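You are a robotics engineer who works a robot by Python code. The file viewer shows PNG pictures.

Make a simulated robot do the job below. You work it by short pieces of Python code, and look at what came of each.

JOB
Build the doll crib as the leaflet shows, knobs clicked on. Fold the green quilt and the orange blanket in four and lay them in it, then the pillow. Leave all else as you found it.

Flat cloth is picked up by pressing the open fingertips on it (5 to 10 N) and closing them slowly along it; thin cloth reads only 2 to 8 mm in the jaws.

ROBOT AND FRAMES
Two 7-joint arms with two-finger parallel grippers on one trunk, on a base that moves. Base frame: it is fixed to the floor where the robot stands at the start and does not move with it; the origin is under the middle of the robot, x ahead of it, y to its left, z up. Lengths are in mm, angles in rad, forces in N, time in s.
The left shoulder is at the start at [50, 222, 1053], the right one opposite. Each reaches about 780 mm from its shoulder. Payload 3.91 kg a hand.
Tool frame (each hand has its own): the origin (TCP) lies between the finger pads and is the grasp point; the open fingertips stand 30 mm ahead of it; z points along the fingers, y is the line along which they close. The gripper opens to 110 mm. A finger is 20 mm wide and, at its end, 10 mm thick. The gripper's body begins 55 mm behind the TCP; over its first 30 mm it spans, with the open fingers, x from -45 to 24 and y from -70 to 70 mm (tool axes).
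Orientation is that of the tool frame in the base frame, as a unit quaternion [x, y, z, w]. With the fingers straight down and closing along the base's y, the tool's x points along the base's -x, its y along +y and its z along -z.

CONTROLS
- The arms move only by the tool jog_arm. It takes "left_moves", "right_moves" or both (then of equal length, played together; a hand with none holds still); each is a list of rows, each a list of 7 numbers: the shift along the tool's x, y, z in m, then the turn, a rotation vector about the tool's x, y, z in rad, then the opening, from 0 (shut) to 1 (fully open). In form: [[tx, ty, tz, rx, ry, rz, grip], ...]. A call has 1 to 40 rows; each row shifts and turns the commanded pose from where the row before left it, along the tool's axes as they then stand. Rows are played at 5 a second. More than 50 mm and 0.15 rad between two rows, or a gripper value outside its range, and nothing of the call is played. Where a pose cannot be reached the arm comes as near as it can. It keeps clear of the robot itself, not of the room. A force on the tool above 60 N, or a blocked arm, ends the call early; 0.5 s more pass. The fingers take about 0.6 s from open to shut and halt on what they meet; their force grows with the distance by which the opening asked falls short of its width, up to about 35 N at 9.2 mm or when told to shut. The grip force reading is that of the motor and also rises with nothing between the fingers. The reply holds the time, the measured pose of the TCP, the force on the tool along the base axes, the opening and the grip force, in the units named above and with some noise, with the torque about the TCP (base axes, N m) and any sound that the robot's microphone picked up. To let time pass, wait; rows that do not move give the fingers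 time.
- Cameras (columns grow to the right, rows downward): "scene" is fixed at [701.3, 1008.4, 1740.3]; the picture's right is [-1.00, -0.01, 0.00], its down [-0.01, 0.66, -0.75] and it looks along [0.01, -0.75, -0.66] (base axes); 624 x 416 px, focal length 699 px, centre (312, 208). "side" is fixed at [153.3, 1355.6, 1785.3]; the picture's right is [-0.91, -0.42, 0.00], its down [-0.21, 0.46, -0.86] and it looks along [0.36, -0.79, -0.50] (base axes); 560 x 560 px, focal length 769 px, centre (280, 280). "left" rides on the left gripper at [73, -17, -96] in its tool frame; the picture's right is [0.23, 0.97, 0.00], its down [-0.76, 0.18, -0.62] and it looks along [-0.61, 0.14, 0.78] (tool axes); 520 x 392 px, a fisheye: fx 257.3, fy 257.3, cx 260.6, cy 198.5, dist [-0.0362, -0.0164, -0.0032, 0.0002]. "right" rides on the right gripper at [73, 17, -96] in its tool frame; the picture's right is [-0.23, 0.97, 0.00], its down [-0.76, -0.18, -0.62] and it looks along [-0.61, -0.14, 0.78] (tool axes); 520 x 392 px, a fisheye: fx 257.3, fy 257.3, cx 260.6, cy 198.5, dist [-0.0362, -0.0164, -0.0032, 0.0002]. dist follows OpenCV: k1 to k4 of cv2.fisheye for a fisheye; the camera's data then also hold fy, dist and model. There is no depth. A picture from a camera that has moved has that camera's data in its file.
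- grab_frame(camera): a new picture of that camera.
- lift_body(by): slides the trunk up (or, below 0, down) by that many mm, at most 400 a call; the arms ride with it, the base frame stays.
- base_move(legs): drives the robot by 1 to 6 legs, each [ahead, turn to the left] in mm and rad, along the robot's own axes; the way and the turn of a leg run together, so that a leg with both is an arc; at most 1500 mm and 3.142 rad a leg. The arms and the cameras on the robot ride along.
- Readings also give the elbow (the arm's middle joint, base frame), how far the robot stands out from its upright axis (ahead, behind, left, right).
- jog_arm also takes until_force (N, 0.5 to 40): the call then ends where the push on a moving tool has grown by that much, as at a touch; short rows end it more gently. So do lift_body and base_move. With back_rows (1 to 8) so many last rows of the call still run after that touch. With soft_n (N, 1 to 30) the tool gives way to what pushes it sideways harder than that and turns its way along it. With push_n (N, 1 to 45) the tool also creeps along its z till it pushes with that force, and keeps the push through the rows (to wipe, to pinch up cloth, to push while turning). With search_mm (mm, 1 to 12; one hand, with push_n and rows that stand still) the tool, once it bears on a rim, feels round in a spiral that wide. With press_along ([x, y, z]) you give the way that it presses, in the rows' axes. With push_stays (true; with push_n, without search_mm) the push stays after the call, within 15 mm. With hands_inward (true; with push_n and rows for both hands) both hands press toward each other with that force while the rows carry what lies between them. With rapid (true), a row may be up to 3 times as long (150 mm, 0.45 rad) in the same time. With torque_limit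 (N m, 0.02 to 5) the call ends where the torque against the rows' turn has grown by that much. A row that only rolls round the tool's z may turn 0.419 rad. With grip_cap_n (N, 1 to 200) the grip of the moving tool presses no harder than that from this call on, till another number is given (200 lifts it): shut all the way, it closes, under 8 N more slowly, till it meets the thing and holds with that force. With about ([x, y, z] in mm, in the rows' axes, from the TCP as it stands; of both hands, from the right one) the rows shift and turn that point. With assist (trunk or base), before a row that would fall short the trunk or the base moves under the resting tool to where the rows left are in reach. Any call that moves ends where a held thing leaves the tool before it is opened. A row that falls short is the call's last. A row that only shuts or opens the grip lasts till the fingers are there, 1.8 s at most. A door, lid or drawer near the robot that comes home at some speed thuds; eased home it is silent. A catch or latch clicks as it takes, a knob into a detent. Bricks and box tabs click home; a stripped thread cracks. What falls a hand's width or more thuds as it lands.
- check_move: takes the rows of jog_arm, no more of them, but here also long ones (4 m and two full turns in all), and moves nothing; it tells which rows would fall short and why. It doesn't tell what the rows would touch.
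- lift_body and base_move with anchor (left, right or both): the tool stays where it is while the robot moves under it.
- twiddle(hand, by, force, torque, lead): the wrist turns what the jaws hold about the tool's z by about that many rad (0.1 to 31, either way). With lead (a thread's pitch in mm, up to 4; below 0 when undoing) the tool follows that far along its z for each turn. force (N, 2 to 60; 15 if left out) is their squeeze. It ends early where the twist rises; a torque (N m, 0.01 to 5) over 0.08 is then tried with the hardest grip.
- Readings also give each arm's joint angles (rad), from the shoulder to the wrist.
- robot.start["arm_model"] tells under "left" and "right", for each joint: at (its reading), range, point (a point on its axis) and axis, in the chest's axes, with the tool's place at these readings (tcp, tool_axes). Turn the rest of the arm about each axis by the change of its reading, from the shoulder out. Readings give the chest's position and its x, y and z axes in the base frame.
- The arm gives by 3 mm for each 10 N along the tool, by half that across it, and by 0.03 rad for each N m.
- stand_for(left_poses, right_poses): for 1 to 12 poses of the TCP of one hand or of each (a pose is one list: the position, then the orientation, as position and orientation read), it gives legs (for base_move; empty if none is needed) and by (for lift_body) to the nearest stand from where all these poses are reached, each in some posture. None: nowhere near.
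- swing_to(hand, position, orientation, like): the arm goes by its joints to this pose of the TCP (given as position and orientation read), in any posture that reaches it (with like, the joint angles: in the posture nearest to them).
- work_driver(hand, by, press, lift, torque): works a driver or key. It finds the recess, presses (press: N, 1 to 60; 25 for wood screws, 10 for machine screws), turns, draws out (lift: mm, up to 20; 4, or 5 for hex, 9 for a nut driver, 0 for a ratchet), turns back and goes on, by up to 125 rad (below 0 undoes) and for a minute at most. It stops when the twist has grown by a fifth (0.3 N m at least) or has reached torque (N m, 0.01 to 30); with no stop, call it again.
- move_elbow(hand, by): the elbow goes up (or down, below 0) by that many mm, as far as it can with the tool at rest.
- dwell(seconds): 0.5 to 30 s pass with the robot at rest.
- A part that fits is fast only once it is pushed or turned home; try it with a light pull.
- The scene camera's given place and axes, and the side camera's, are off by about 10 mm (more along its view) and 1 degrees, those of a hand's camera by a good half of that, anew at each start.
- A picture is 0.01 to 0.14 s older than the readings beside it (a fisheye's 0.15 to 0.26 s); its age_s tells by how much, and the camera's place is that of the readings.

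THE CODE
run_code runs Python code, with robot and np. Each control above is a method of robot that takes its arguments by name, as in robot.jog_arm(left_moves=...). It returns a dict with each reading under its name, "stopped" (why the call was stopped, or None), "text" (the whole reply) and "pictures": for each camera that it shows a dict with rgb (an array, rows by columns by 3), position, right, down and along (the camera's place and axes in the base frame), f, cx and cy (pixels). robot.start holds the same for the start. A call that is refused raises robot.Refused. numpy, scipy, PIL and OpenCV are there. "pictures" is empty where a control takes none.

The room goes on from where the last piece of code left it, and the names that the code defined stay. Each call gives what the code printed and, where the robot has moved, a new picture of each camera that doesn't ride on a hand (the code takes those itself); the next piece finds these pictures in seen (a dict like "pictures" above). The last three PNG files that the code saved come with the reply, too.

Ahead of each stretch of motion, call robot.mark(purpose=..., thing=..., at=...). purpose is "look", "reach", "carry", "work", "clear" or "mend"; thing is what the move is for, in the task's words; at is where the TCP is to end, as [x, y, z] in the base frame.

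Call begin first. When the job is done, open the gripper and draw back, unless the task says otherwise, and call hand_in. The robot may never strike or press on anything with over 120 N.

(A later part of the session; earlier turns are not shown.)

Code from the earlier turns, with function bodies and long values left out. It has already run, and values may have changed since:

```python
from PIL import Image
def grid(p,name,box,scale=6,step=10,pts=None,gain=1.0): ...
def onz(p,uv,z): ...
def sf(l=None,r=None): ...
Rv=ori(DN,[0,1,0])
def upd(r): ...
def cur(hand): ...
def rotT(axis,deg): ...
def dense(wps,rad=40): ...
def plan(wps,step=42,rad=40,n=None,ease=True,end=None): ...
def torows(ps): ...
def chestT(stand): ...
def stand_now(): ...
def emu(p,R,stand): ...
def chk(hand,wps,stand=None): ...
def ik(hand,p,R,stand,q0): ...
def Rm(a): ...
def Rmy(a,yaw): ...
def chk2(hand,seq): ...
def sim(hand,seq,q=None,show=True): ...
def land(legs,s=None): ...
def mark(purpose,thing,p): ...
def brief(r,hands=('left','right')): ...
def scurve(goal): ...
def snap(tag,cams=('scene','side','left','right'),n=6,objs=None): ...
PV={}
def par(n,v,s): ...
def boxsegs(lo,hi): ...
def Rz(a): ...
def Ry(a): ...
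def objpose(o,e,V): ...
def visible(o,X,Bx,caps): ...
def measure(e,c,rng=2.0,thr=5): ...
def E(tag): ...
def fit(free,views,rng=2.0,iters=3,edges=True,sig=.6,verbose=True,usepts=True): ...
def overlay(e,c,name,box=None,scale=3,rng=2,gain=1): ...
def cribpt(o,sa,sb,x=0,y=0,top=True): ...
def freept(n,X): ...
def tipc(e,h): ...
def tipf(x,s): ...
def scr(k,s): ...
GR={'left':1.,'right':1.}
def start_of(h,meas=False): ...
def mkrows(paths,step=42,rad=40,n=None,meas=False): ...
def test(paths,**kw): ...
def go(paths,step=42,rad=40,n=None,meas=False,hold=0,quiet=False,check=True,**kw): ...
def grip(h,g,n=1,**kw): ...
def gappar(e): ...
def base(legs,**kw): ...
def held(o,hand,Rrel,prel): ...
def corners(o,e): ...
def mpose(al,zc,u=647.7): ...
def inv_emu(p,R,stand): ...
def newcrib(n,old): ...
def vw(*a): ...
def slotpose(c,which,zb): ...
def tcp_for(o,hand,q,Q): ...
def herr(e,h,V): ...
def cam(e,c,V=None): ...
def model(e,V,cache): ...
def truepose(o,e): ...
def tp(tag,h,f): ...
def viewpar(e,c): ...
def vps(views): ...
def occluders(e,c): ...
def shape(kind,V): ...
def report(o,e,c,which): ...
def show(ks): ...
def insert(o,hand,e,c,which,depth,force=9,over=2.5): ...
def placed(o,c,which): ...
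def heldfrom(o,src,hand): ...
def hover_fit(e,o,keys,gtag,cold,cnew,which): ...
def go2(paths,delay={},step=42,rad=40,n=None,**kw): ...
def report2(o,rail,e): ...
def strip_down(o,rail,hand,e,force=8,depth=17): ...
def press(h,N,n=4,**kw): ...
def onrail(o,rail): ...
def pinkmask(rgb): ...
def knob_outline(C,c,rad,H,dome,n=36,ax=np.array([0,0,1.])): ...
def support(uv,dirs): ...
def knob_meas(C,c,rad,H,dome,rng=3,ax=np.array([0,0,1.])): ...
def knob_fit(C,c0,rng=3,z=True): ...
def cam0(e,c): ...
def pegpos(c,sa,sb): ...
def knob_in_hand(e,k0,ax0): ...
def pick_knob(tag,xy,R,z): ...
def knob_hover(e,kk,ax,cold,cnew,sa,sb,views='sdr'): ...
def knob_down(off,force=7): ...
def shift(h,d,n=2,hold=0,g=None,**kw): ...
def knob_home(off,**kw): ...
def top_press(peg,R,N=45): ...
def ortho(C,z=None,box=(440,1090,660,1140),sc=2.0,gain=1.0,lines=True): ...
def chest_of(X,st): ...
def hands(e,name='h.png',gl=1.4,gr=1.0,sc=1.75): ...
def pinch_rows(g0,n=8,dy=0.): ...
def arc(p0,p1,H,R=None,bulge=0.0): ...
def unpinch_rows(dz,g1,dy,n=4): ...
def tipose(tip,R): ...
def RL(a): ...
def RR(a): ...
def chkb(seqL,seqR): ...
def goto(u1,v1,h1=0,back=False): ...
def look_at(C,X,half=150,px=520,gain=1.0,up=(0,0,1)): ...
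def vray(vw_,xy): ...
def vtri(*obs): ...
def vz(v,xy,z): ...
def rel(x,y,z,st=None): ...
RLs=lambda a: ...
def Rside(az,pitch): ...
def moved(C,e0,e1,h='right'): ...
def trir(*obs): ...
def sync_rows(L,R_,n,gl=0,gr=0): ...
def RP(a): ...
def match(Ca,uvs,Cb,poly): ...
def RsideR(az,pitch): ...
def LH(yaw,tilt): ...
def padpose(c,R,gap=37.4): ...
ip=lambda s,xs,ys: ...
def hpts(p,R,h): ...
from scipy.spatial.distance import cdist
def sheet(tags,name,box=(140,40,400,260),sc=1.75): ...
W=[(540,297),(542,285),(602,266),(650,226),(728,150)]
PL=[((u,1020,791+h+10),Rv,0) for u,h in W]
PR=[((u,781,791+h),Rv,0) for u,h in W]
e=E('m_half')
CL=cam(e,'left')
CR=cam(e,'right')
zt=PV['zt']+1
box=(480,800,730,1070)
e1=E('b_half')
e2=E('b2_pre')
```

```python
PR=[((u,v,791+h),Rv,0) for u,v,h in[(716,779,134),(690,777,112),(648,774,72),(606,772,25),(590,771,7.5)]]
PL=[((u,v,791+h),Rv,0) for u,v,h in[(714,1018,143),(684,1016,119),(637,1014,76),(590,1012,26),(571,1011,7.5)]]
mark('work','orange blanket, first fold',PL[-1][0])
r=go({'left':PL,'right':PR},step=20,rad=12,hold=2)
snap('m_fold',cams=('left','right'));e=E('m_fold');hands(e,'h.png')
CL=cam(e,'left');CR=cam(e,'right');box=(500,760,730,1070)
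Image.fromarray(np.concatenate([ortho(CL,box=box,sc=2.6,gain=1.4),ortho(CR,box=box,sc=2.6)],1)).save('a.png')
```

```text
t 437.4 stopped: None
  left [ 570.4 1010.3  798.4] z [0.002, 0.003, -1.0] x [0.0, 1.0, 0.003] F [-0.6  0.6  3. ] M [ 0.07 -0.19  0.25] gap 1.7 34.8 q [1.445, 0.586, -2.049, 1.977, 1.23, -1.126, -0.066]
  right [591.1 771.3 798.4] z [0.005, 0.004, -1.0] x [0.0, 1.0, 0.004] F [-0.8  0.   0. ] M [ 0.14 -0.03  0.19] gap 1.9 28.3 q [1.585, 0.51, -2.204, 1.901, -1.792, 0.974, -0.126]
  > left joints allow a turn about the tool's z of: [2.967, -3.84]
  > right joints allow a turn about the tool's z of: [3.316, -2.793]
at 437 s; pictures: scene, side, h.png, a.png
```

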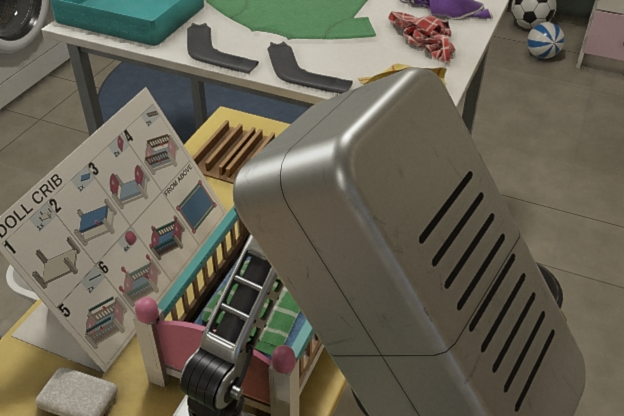

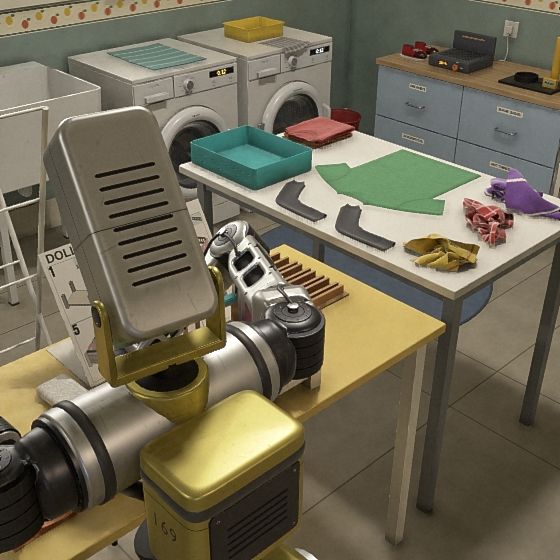

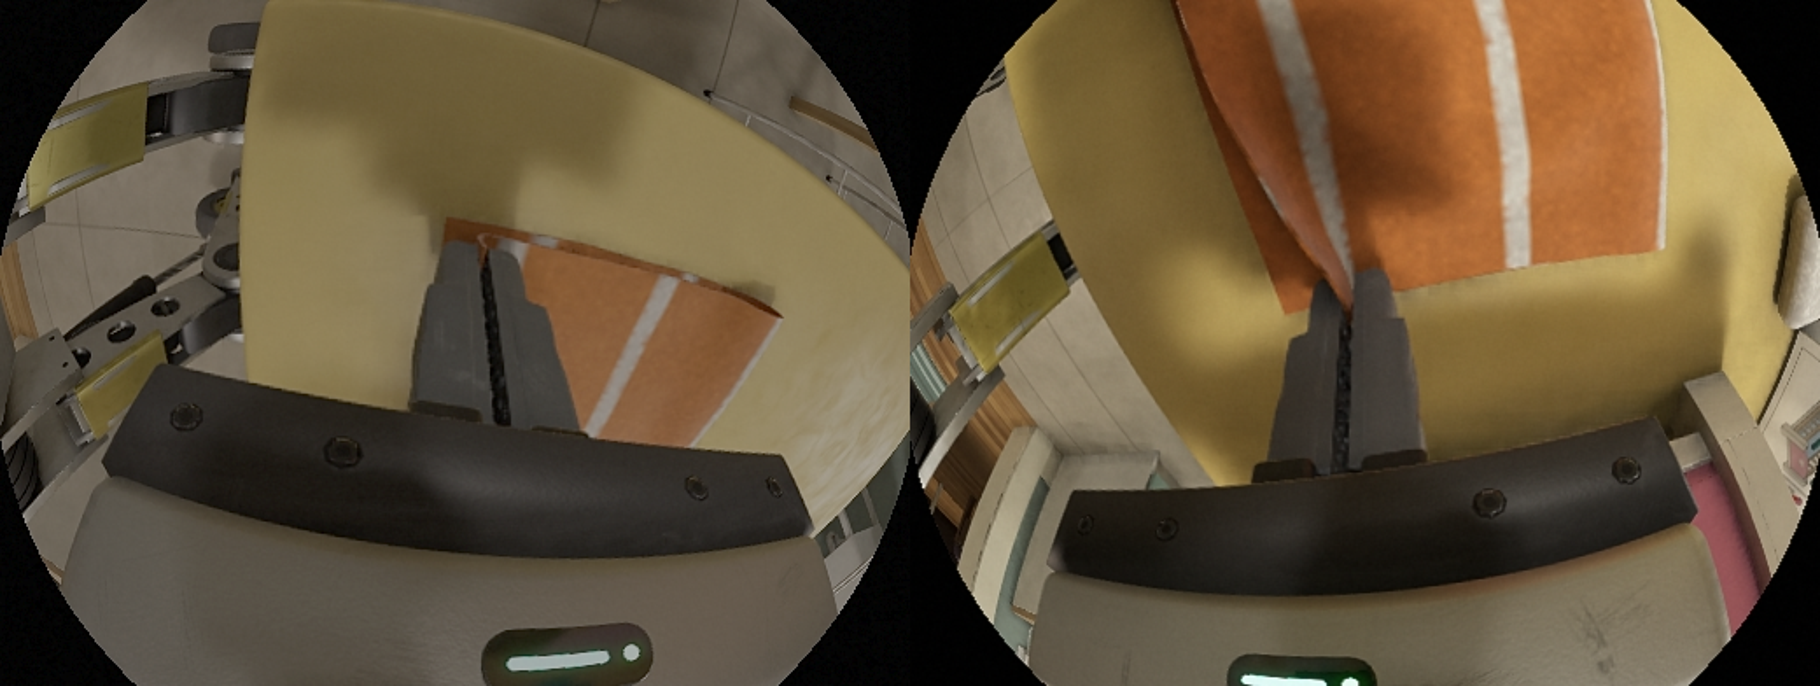

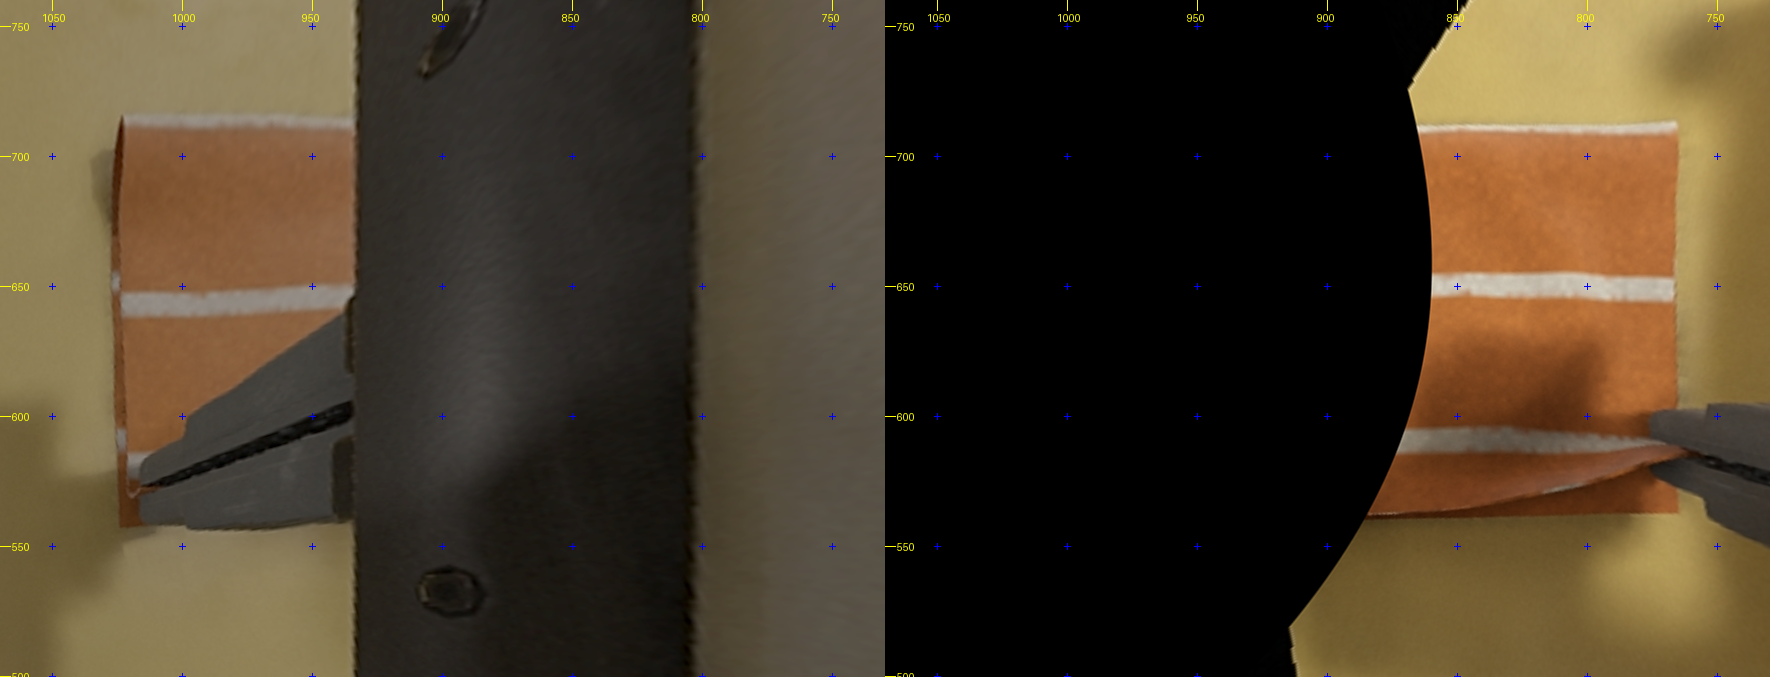

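```python
mark('clear','orange blanket',(548,1011,800))
r=go({'left':[((560,1011,798.5),Rv,.16),((549,1011,799),Rv,.31)],'right':[((579,771,798.5),Rv,.16),((567,771,799),Rv,.31)]},n=4,rad=2,hold=2)
snap('m_rel',cams=('left','right'));e=E('m_rel');hands(e,'h.png')
```

```text
t 438.7 stopped: None
  left [ 548.  1011.   798.3] z [0.002, 0.003, -1.0] x [-0.002, 1.0, 0.003] F [ 1.4 -0.2  2.1] M [0.2  0.15 0.08] gap 33.6 0.1 q [1.457, 0.595, -2.082, 2.058, 1.187, -1.124, 0.017]
  right [568.  771.4 799.2] z [0.005, 0.004, -1.0] x [0.0, 1.0, 0.004] F [-1.  -0.5 -0.2] M [ 0.24 -0.13  0.03] gap 33.8 0.1 q [1.602, 0.517, -2.234, 1.99, -1.847, 0.97, -0.031]
  > left joints allow a turn about the tool's z of: [3.142, -3.142]
  > right joints allow a turn about the tool's z of: [3.142, -2.967]
at 439 s; pictures: scene, side, h.png
```

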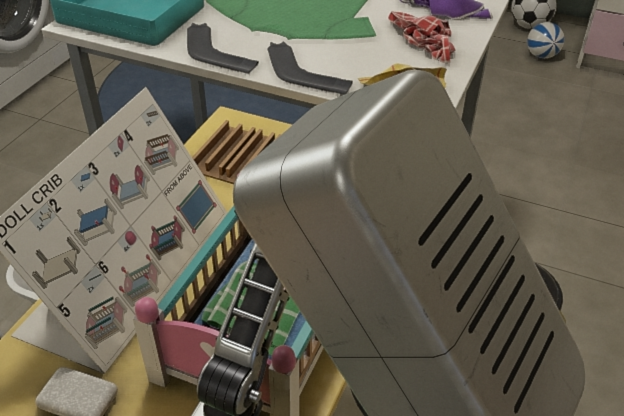

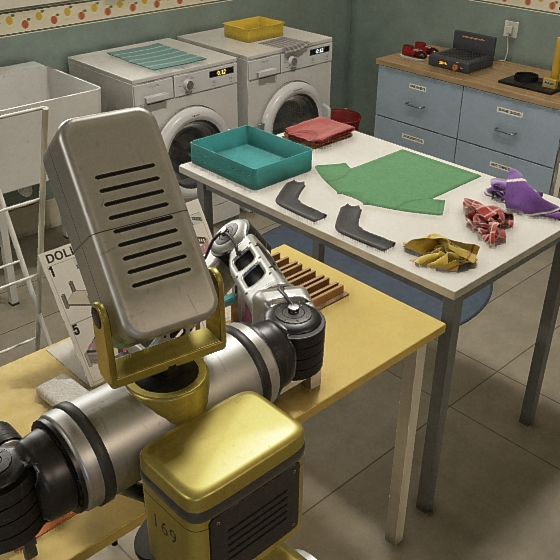

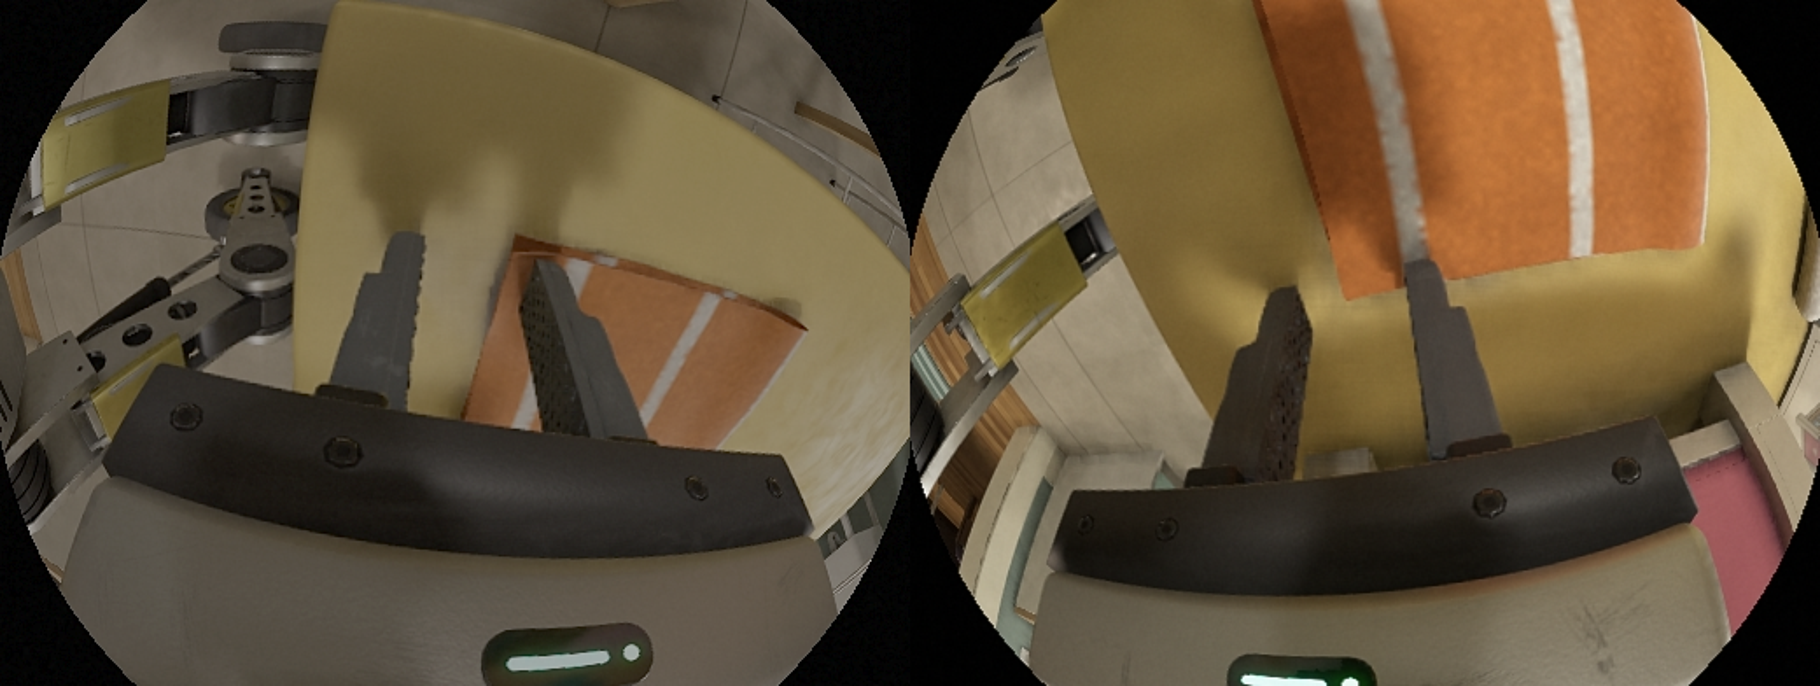

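```python
g=.385
PL=[((552,1011,830),Rv,.33),(*tipose((700,960,835),RL(7)),g)]
PR=[((568,773,830),Rv,.33),(*tipose((580,840,835),RR(7)),g)]
rows_,PSS=mkrows({'left':PL,'right':PR},42,20)
print(len(rows_['left_moves']),[round(cdist(hpts(a[0],a[1],'left'),hpts(b[0],b[1],'right')).min()) for a,b in zip(PSS['left'],PSS['right'])])
print([ (hpts(b[0],b[1],'right')[:,1].min().round()) for b in PSS['right']])
mark('reach','orange blanket, second fold',PL[-1][0])
r=go({'left':PL,'right':PR},step=42,rad=20,hold=1)
snap('m2_pre',cams=('left','right'));e=E('m2_pre');hands(e,'h.png')
CL=cam(e,'left');CR=cam(e,'right');box=(520,750,740,1060)
Image.fromarray(np.concatenate([ortho(CL,box=box,sc=3,gain=1.4),ortho(CR,box=box,sc=3)],1)).save('a.png')
```

```text
15 [86, 84, 71, 63, 55, 53, 62, 70, 66, 63, 58, 48, 39, 38, 44, 48]
[np.float64(724.0), np.float64(725.0), np.float64(725.0), np.float64(725.0), np.float64(725.0), np.float64(726.0), np.float64(728.0), np.float64(731.0), np.float64(735.0), np.float64(740.0), np.float64(746.0), np.float64(753.0), np.float64(761.0), np.float64(769.0), np.float64(779.0), np.float64(783.0)]
t 442.2 stopped: None
  left [703.4 959.7 863.8] z [-0.128, 0.001, -0.992] x [0.992, 0.004, -0.128] F [-0.2  0.1  3.2] M [-0.14 -0.07 -0.11] gap 42.7 0.1 q [1.518, 0.298, -1.869, 1.309, 1.717, -1.326, -2.149]
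  right [578.  840.2 864.9] z [0.127, 0.005, -0.992] x [-0.992, -0.003, -0.127] F [-0.5 -0.5 -0.7] M [-0.02 -0.05 -0.02] gap 42.7 0.1 q [1.796, 0.288, -2.194, 2.028, -1.766, 0.995, -1.386]
  > left joints allow a turn about the tool's z of: [0.873, -5.411]
  > right joints allow a turn about the tool's z of: [4.538, -1.571]
at 442 s; pictures: scene, side, h.png, a.png
```

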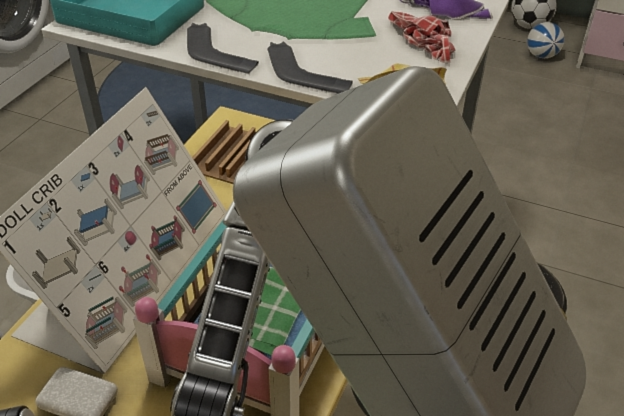

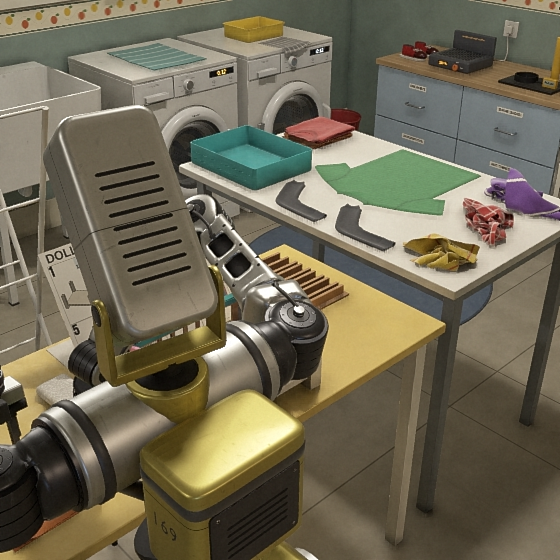

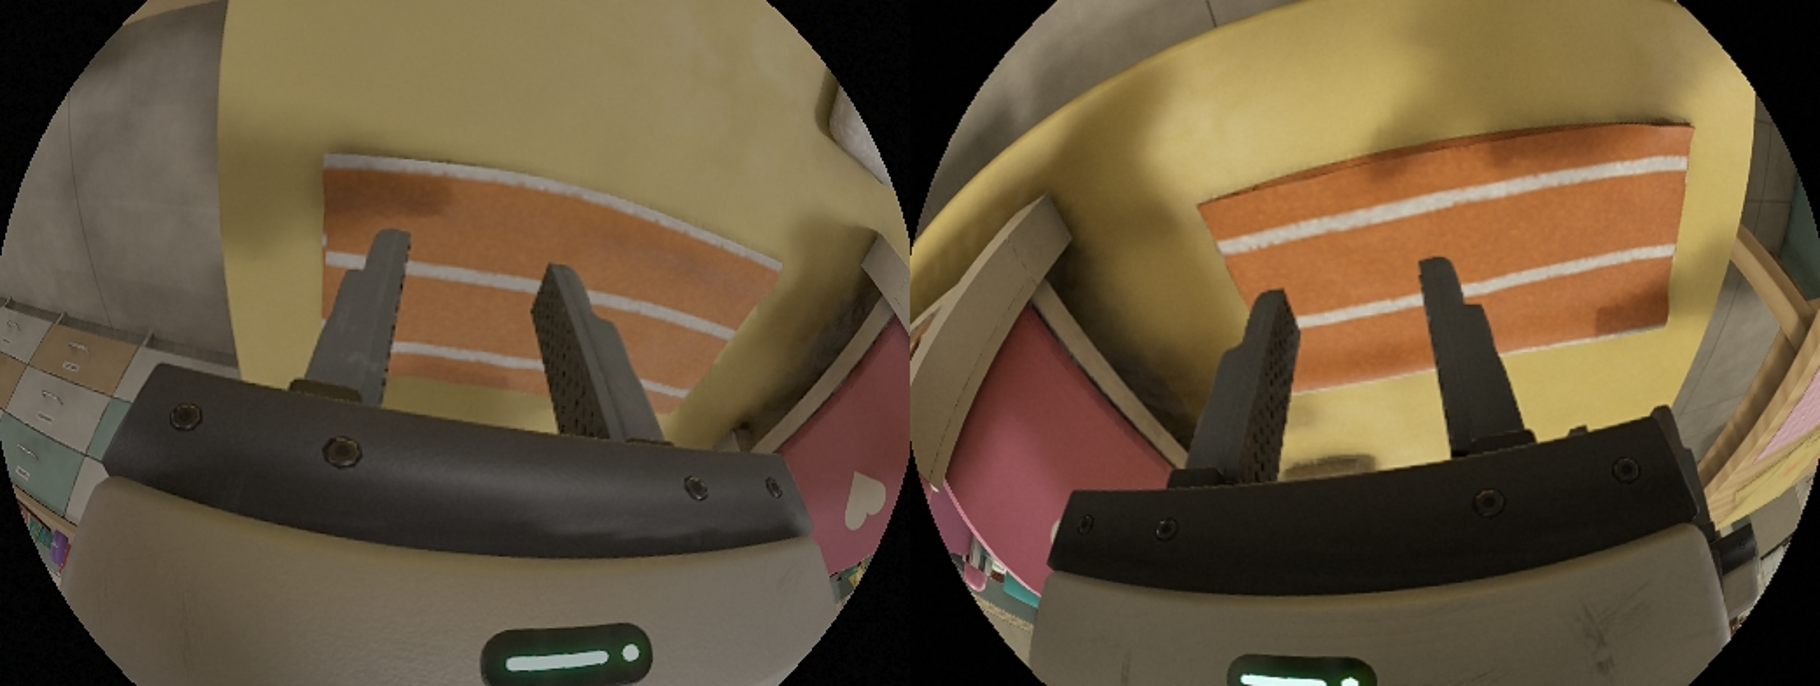

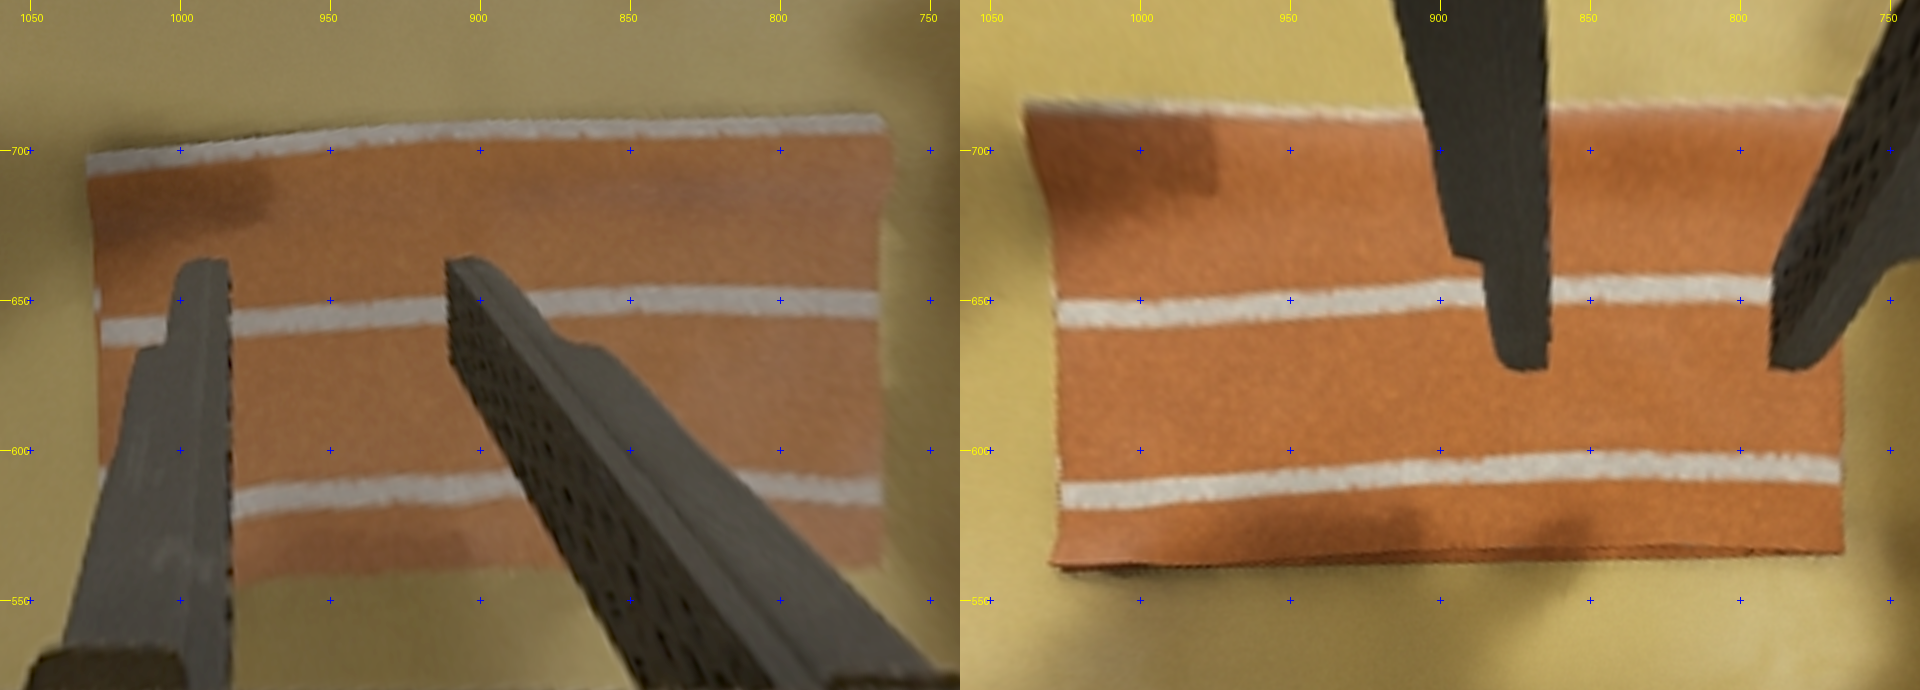

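```python
g=.385
PL=[(*tipose((688,903,795),RL(7)),g),(*tipose((683,897.5,780),RL(7)),g),(*tipose((683,897.5,766.5),RL(7)),g)]
PR=[(*tipose((586,890,795),RR(7)),g),(*tipose((589,895.5,780),RR(7)),g),(*tipose((589,895.5,766.5),RR(7)),g)]
mark('reach','orange blanket, second fold',PL[-1][0])
r=go({'left':PL,'right':PR},step=22,rad=8)
z=[[0,0,0,0,0,0,g]]*6
r=upd(robot.jog_arm(left_moves=z,right_moves=z,push_n=9.5));brief(r)
for h in('left','right'):
    p,R=cur(h);print(h,'tip',(p+30*R[:,2]).round(1))
snap('m2_touch',cams=('left','right'));e=E('m2_touch');hands(e,'h.png')
```

```text
t 444.1 stopped: None
  left [686.5 898.  795.6] z [-0.123, -0.006, -0.992] x [0.992, 0.003, -0.123] F [0.  1.2 3.4] M [-0.08 -0.04  0.11] gap 39.6 0.1 q [1.361, 0.103, -1.881, 1.136, 1.634, -1.239, -2.093]
  right [585.9 896.3 796. ] z [0.125, 0.004, -0.992] x [-0.992, -0.001, -0.125] F [0.1 0.  0.1] M [-0.02  0.16  0.16] gap 42.7 0.0 q [1.592, 0.073, -2.21, 1.754, -1.834, 0.96, -1.353]
  > left joints allow a turn about the tool's z of: [0.873, -5.061]
  > right joints allow a turn about the tool's z of: [5.061, -1.745]
t 446.3 stopped: None
  left [685.5 897.2 793. ] z [-0.121, -0.005, -0.993] x [0.993, 0.001, -0.121] F [0.3 0.8 8.7] M [-0.13 -0.12  0.1 ] gap 41.8 0.1 q [1.354, 0.099, -1.881, 1.131, 1.627, -1.236, -2.096]
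  right [587.4 896.4 793.2] z [0.13, -0.001, -0.991] x [-0.991, -0.001, -0.13] F [-0.4 -0.9  8.3] M [-0.03  0.13  0.15] gap 43.0 0.1 q [1.583, 0.07, -2.213, 1.742, -1.84, 0.958, -1.354]
  > left joints allow a turn about the tool's z of: [0.873, -5.061]
  > right joints allow a turn about the tool's z of: [5.061, -1.571]
left tip [681.9 897.  763.2]
right tip [591.3 896.4 763.5]
at 446 s; pictures: scene, side, h.png
```

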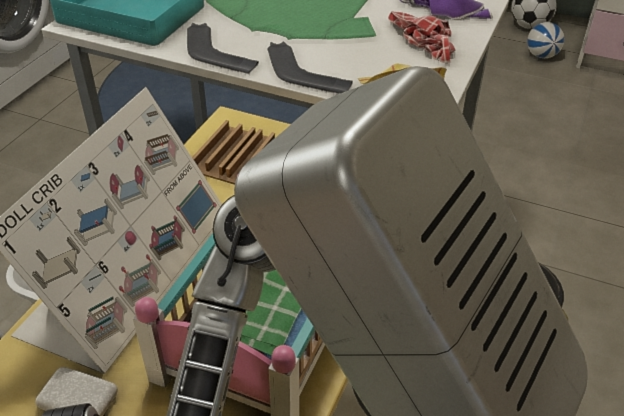

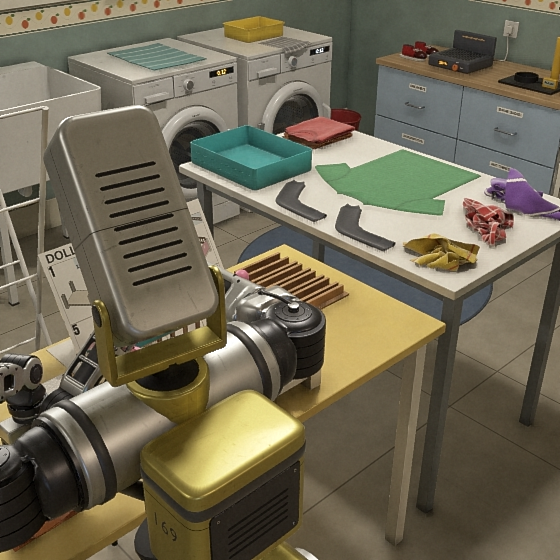

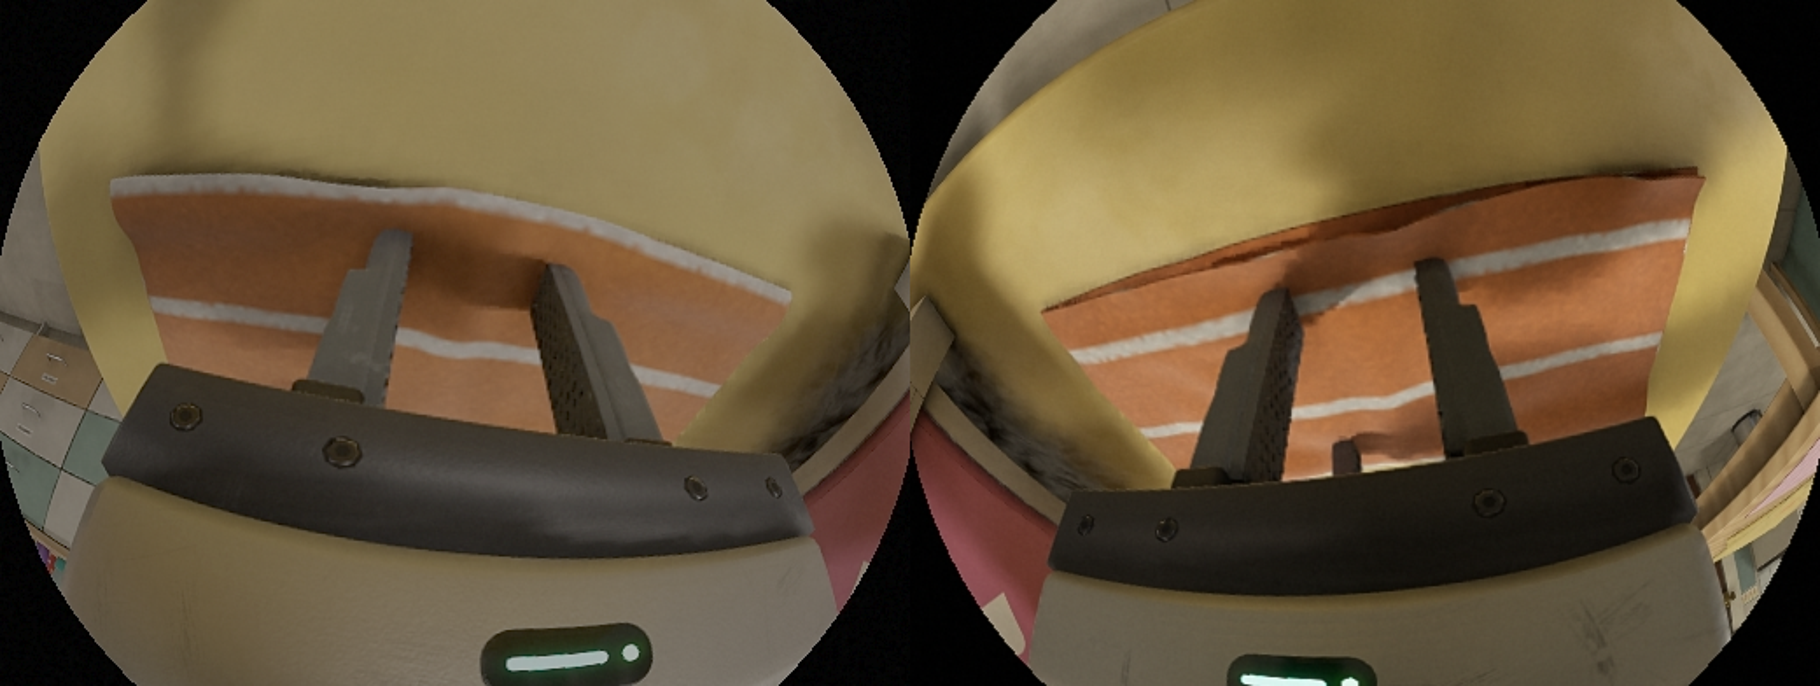

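```python
mark('work','orange blanket, second fold',cur('left')[0])
rows=pinch_rows(.385,7,0)[:-1]
r=upd(robot.jog_arm(left_moves=rows,right_moves=rows,push_n=10));brief(r)
GR['left']=GR['right']=0
snap('m2_pinch',cams=('left','right'));e=E('m2_pinch');hands(e,'h.png')
grid(e['pics']['right'],'b.png',(195,90,315,210),scale=7,gain=1.3)
grid(e['pics']['left'],'a.png',(215,80,335,200),scale=7,gain=1.6)
```

```text
t 453.2 stopped: None
  left [685.6 897.3 792.9] z [-0.126, -0.002, -0.992] x [0.992, 0.003, -0.126] F [-0.9  2.1 11.9] M [-0.01 -0.09 -0.02] gap 2.4 10.9 q [1.349, 0.096, -1.874, 1.124, 1.623, -1.244, -2.096]
  right [587.7 896.3 793.3] z [0.134, -0.0, -0.991] x [-0.991, 0.001, -0.134] F [ 0.7 -0.1  8. ] M [-0.11 -0.03  0.05] gap 7.4 5.9 q [1.583, 0.07, -2.213, 1.742, -1.843, 0.96, -1.353]
  > left joints allow a turn about the tool's z of: [0.873, -5.061]
  > right joints allow a turn about the tool's z of: [5.061, -1.571]
at 453 s; pictures: scene, side, h.png, b.png, a.png
```

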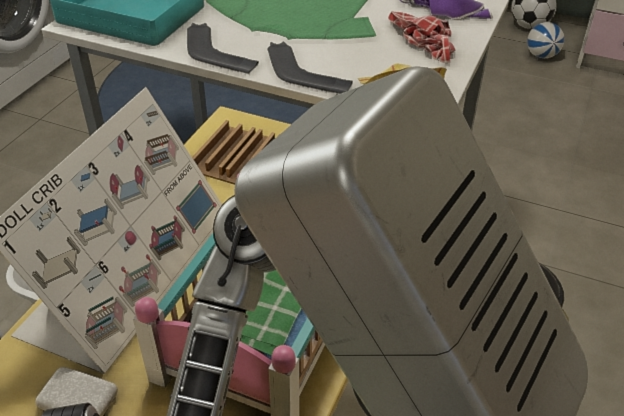

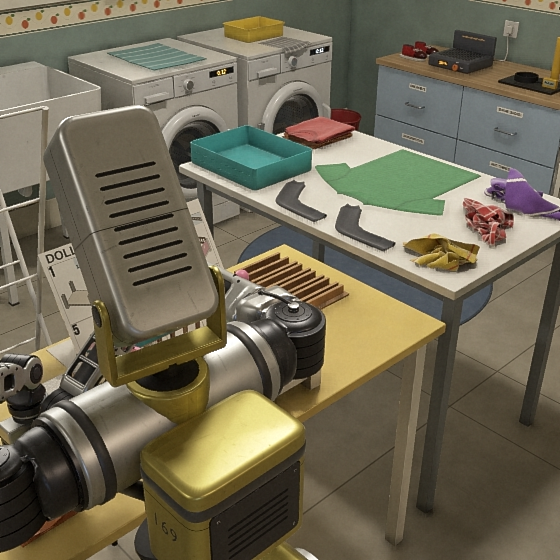

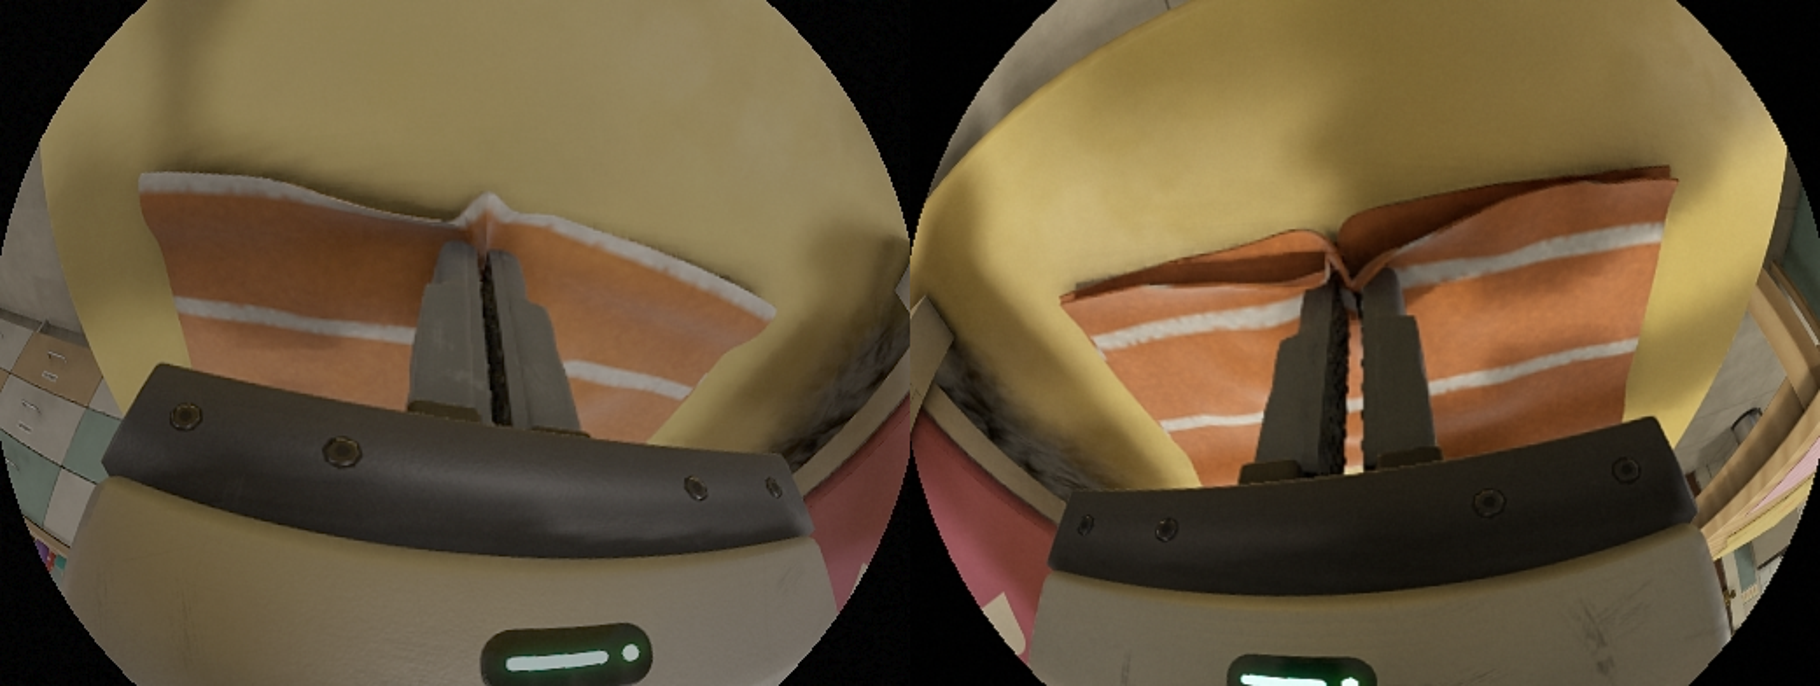

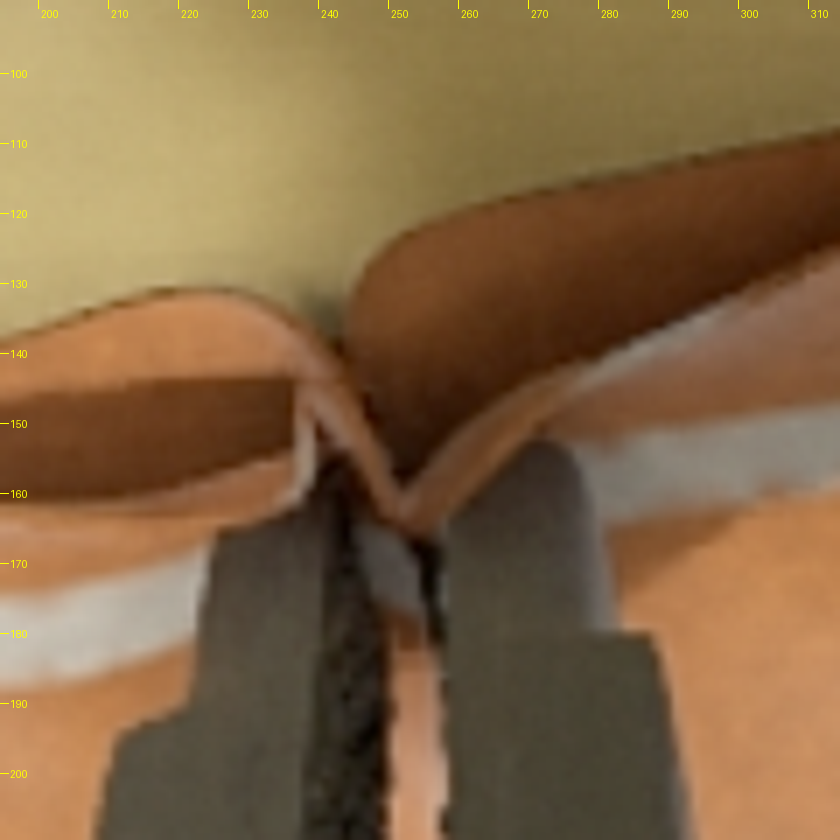

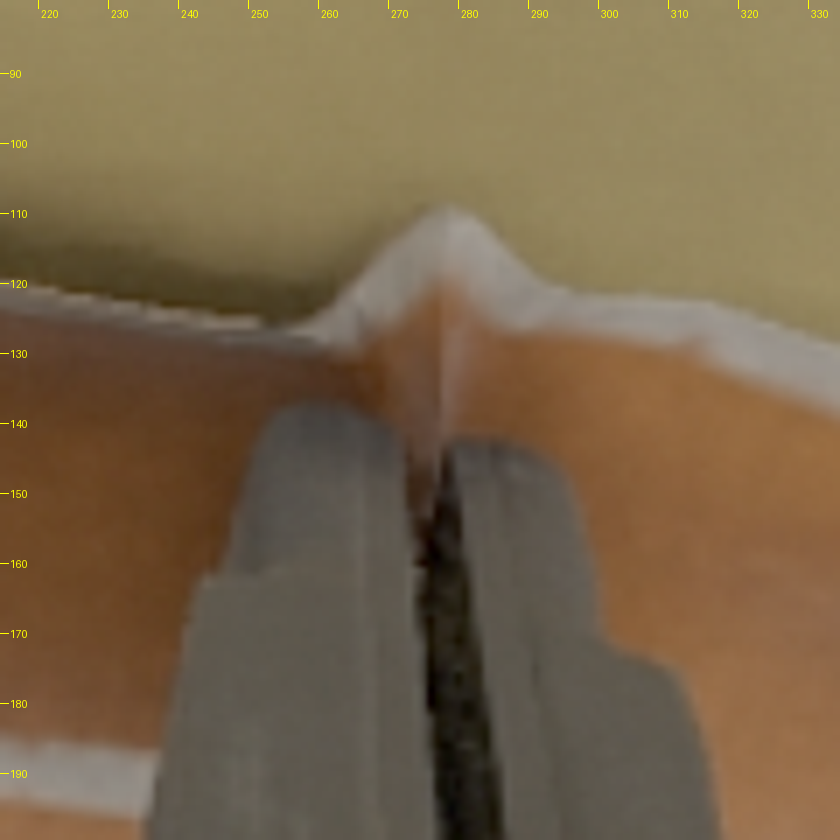

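```python
z=[[0,0,0,0,0,0,0]]*2
r=upd(robot.jog_arm(left_moves=z,right_moves=z,grip_cap_n=34));brief(r)
snap('m2_pinch2',cams=('left','right'));e=E('m2_pinch2')
grid(e['pics']['right'],'b.png',(195,90,315,210),scale=7,gain=1.5)
```

```text
t 453.7 stopped: None
  left [685.6 897.3 792.9] z [-0.126, -0.002, -0.992] x [0.992, 0.003, -0.126] F [-0.3  1.9 11.4] M [-0.03 -0.1  -0.02] gap 2.4 10.9 q [1.349, 0.096, -1.874, 1.122, 1.621, -1.246, -2.096]
  right [587.7 896.3 793.3] z [0.134, -0.0, -0.991] x [-0.991, 0.001, -0.134] F [ 0.4 -0.2  9.1] M [-0.11 -0.01  0.06] gap 7.4 5.0 q [1.583, 0.07, -2.213, 1.742, -1.845, 0.96, -1.351]
  > left joints allow a turn about the tool's z of: [0.873, -5.061]
  > right joints allow a turn about the tool's z of: [5.061, -1.571]
at 454 s; pictures: scene, side, b.png
```

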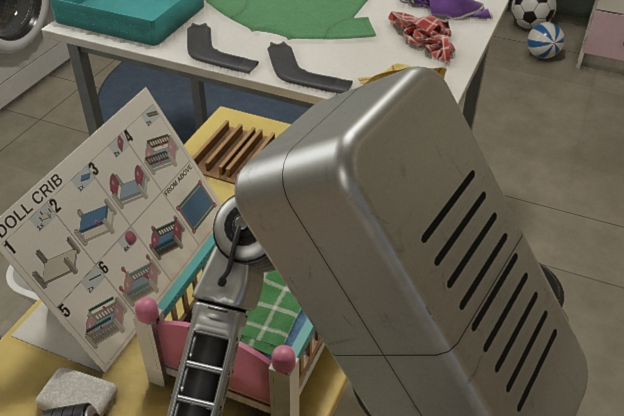

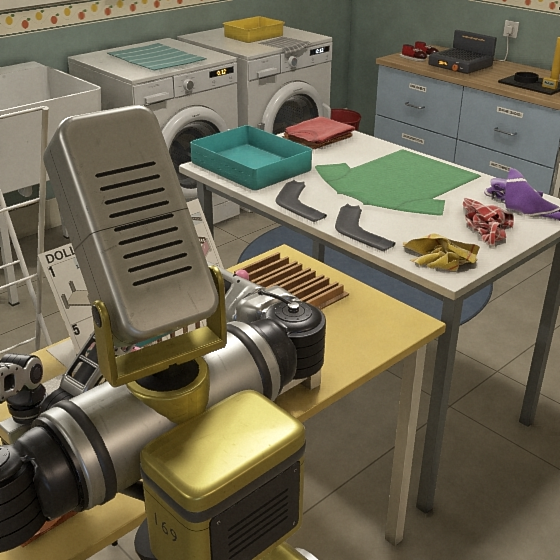

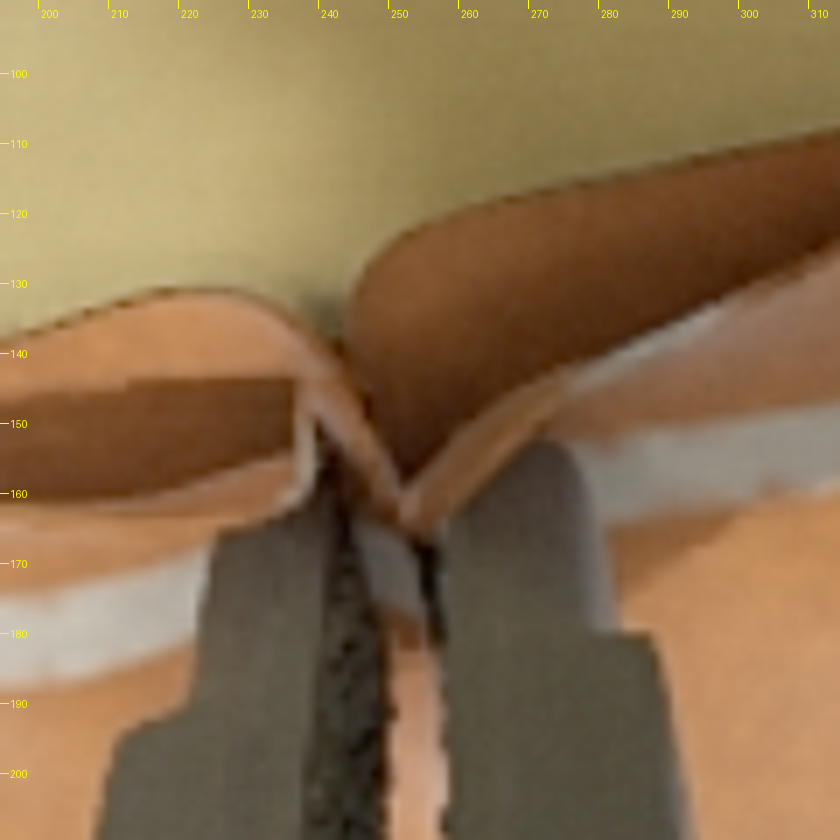

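```python
r=upd(robot.dwell(seconds=1.2));brief(r);print(r['text'])
```

```text
t 454.9 stopped: None
  left [685.6 897.3 792.9] z [-0.126, -0.0, -0.992] x [0.992, 0.004, -0.126] F [-0.3  2.  11.2] M [-0.01 -0.08 -0.04] gap 2.4 11.0 q [1.349, 0.096, -1.874, 1.122, 1.621, -1.246, -2.096]
  right [587.7 896.3 793.3] z [0.134, -0.0, -0.991] x [-0.991, 0.001, -0.134] F [ 0.4 -0.2  9.1] M [-0.12 -0.03  0.06] gap 7.4 4.9 q [1.583, 0.07, -2.213, 1.742, -1.845, 0.96, -1.351]
clock: 454.9
left_position: [973.3, 572.6, 792.9]
left_orientation: [0.98, -0.19, -0.062, -0.012]
left_wrist_force: [0.5, 2.0, 11.2]
left_mean force: [0.34, 1.94, 11.36]
left_moment: [-0.04, -0.07, -0.04]
left_finger_gap: 2.4
left_finger_force: 11.0
left_joint angles: [1.349, 0.096, -1.874, 1.122, 1.621, -1.246, -2.096]
left_elbow: [949.0, 827.0, 1090.0]
right_position: [882.3, 608.6, 793.3]
right_orientation: [0.192, 0.979, -0.013, 0.066]
right_wrist_force: [0.3, -0.3, 9.1]
right_mean force: [0.2, -0.35, 9.09]
right_moment: [-0.12, 0.02, 0.06]
right_finger_gap: 7.4
right_finger_force: 4.9
right_joint angles: [1.583, 0.07, -2.213, 1.742, -1.845, 0.96, -1.351]
right_elbow: [781.0, 400.0, 1153.0]
trunk travel left (down, up): [-404.0, 79.0]
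robot x, y, heading: [549.2, 742.6, -0.395]
stands out: [570.0, 290.0, 300.0, 290.0]
chest position: [545.9, 743.9, 1161.7]
chest axes: [[0.9228, -0.3854, 0.0012], [0.3854, 0.9228, 0.0], [-0.0011, 0.0005, 1.0]]
at 455 s; pictures: scene, side
```

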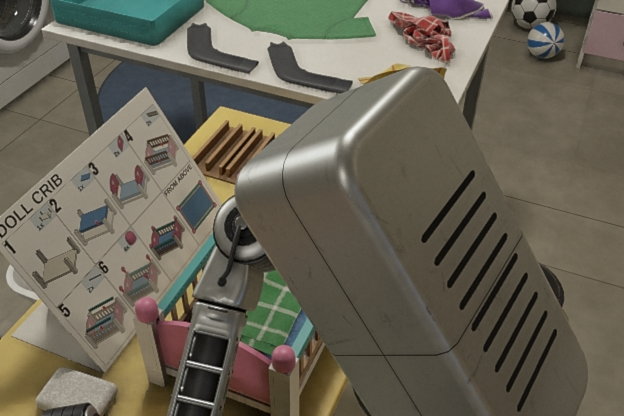

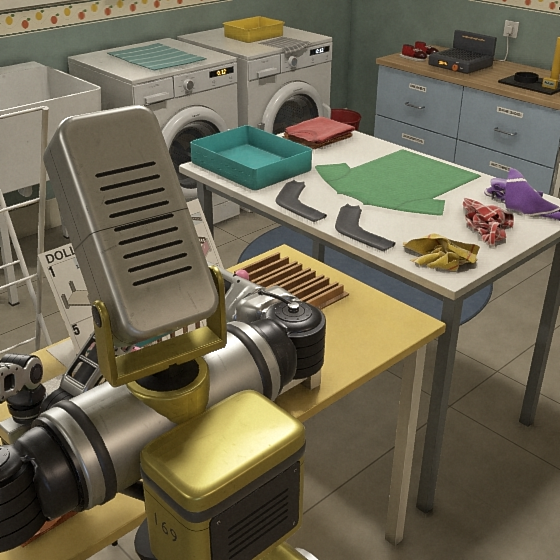

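```python
z=[[0,0,0,0,0,0,0]]*6
r=upd(robot.jog_arm(left_moves=z,right_moves=z,grip_cap_n=30));brief(r)
```

```text
t 456.2 stopped: None
  left [685.5 897.2 792.9] z [-0.122, 0.0, -0.993] x [0.993, 0.004, -0.122] F [-0.6  1.9 11.3] M [-0.03 -0.03 -0.02] gap 1.9 34.6 q [1.349, 0.096, -1.876, 1.126, 1.62, -1.244, -2.093]
  right [588.1 896.8 793.3] z [0.126, -0.002, -0.992] x [-0.992, 0.001, -0.126] F [ 0.4 -0.6  9.2] M [-0.15  0.04  0.05] gap 3.4 35.2 q [1.581, 0.068, -2.21, 1.735, -1.833, 0.963, -1.363]
  > left joints allow a turn about the tool's z of: [0.873, -5.061]
  > right joints allow a turn about the tool's z of: [5.061, -1.571]
at 456 s; pictures: scene, side
```

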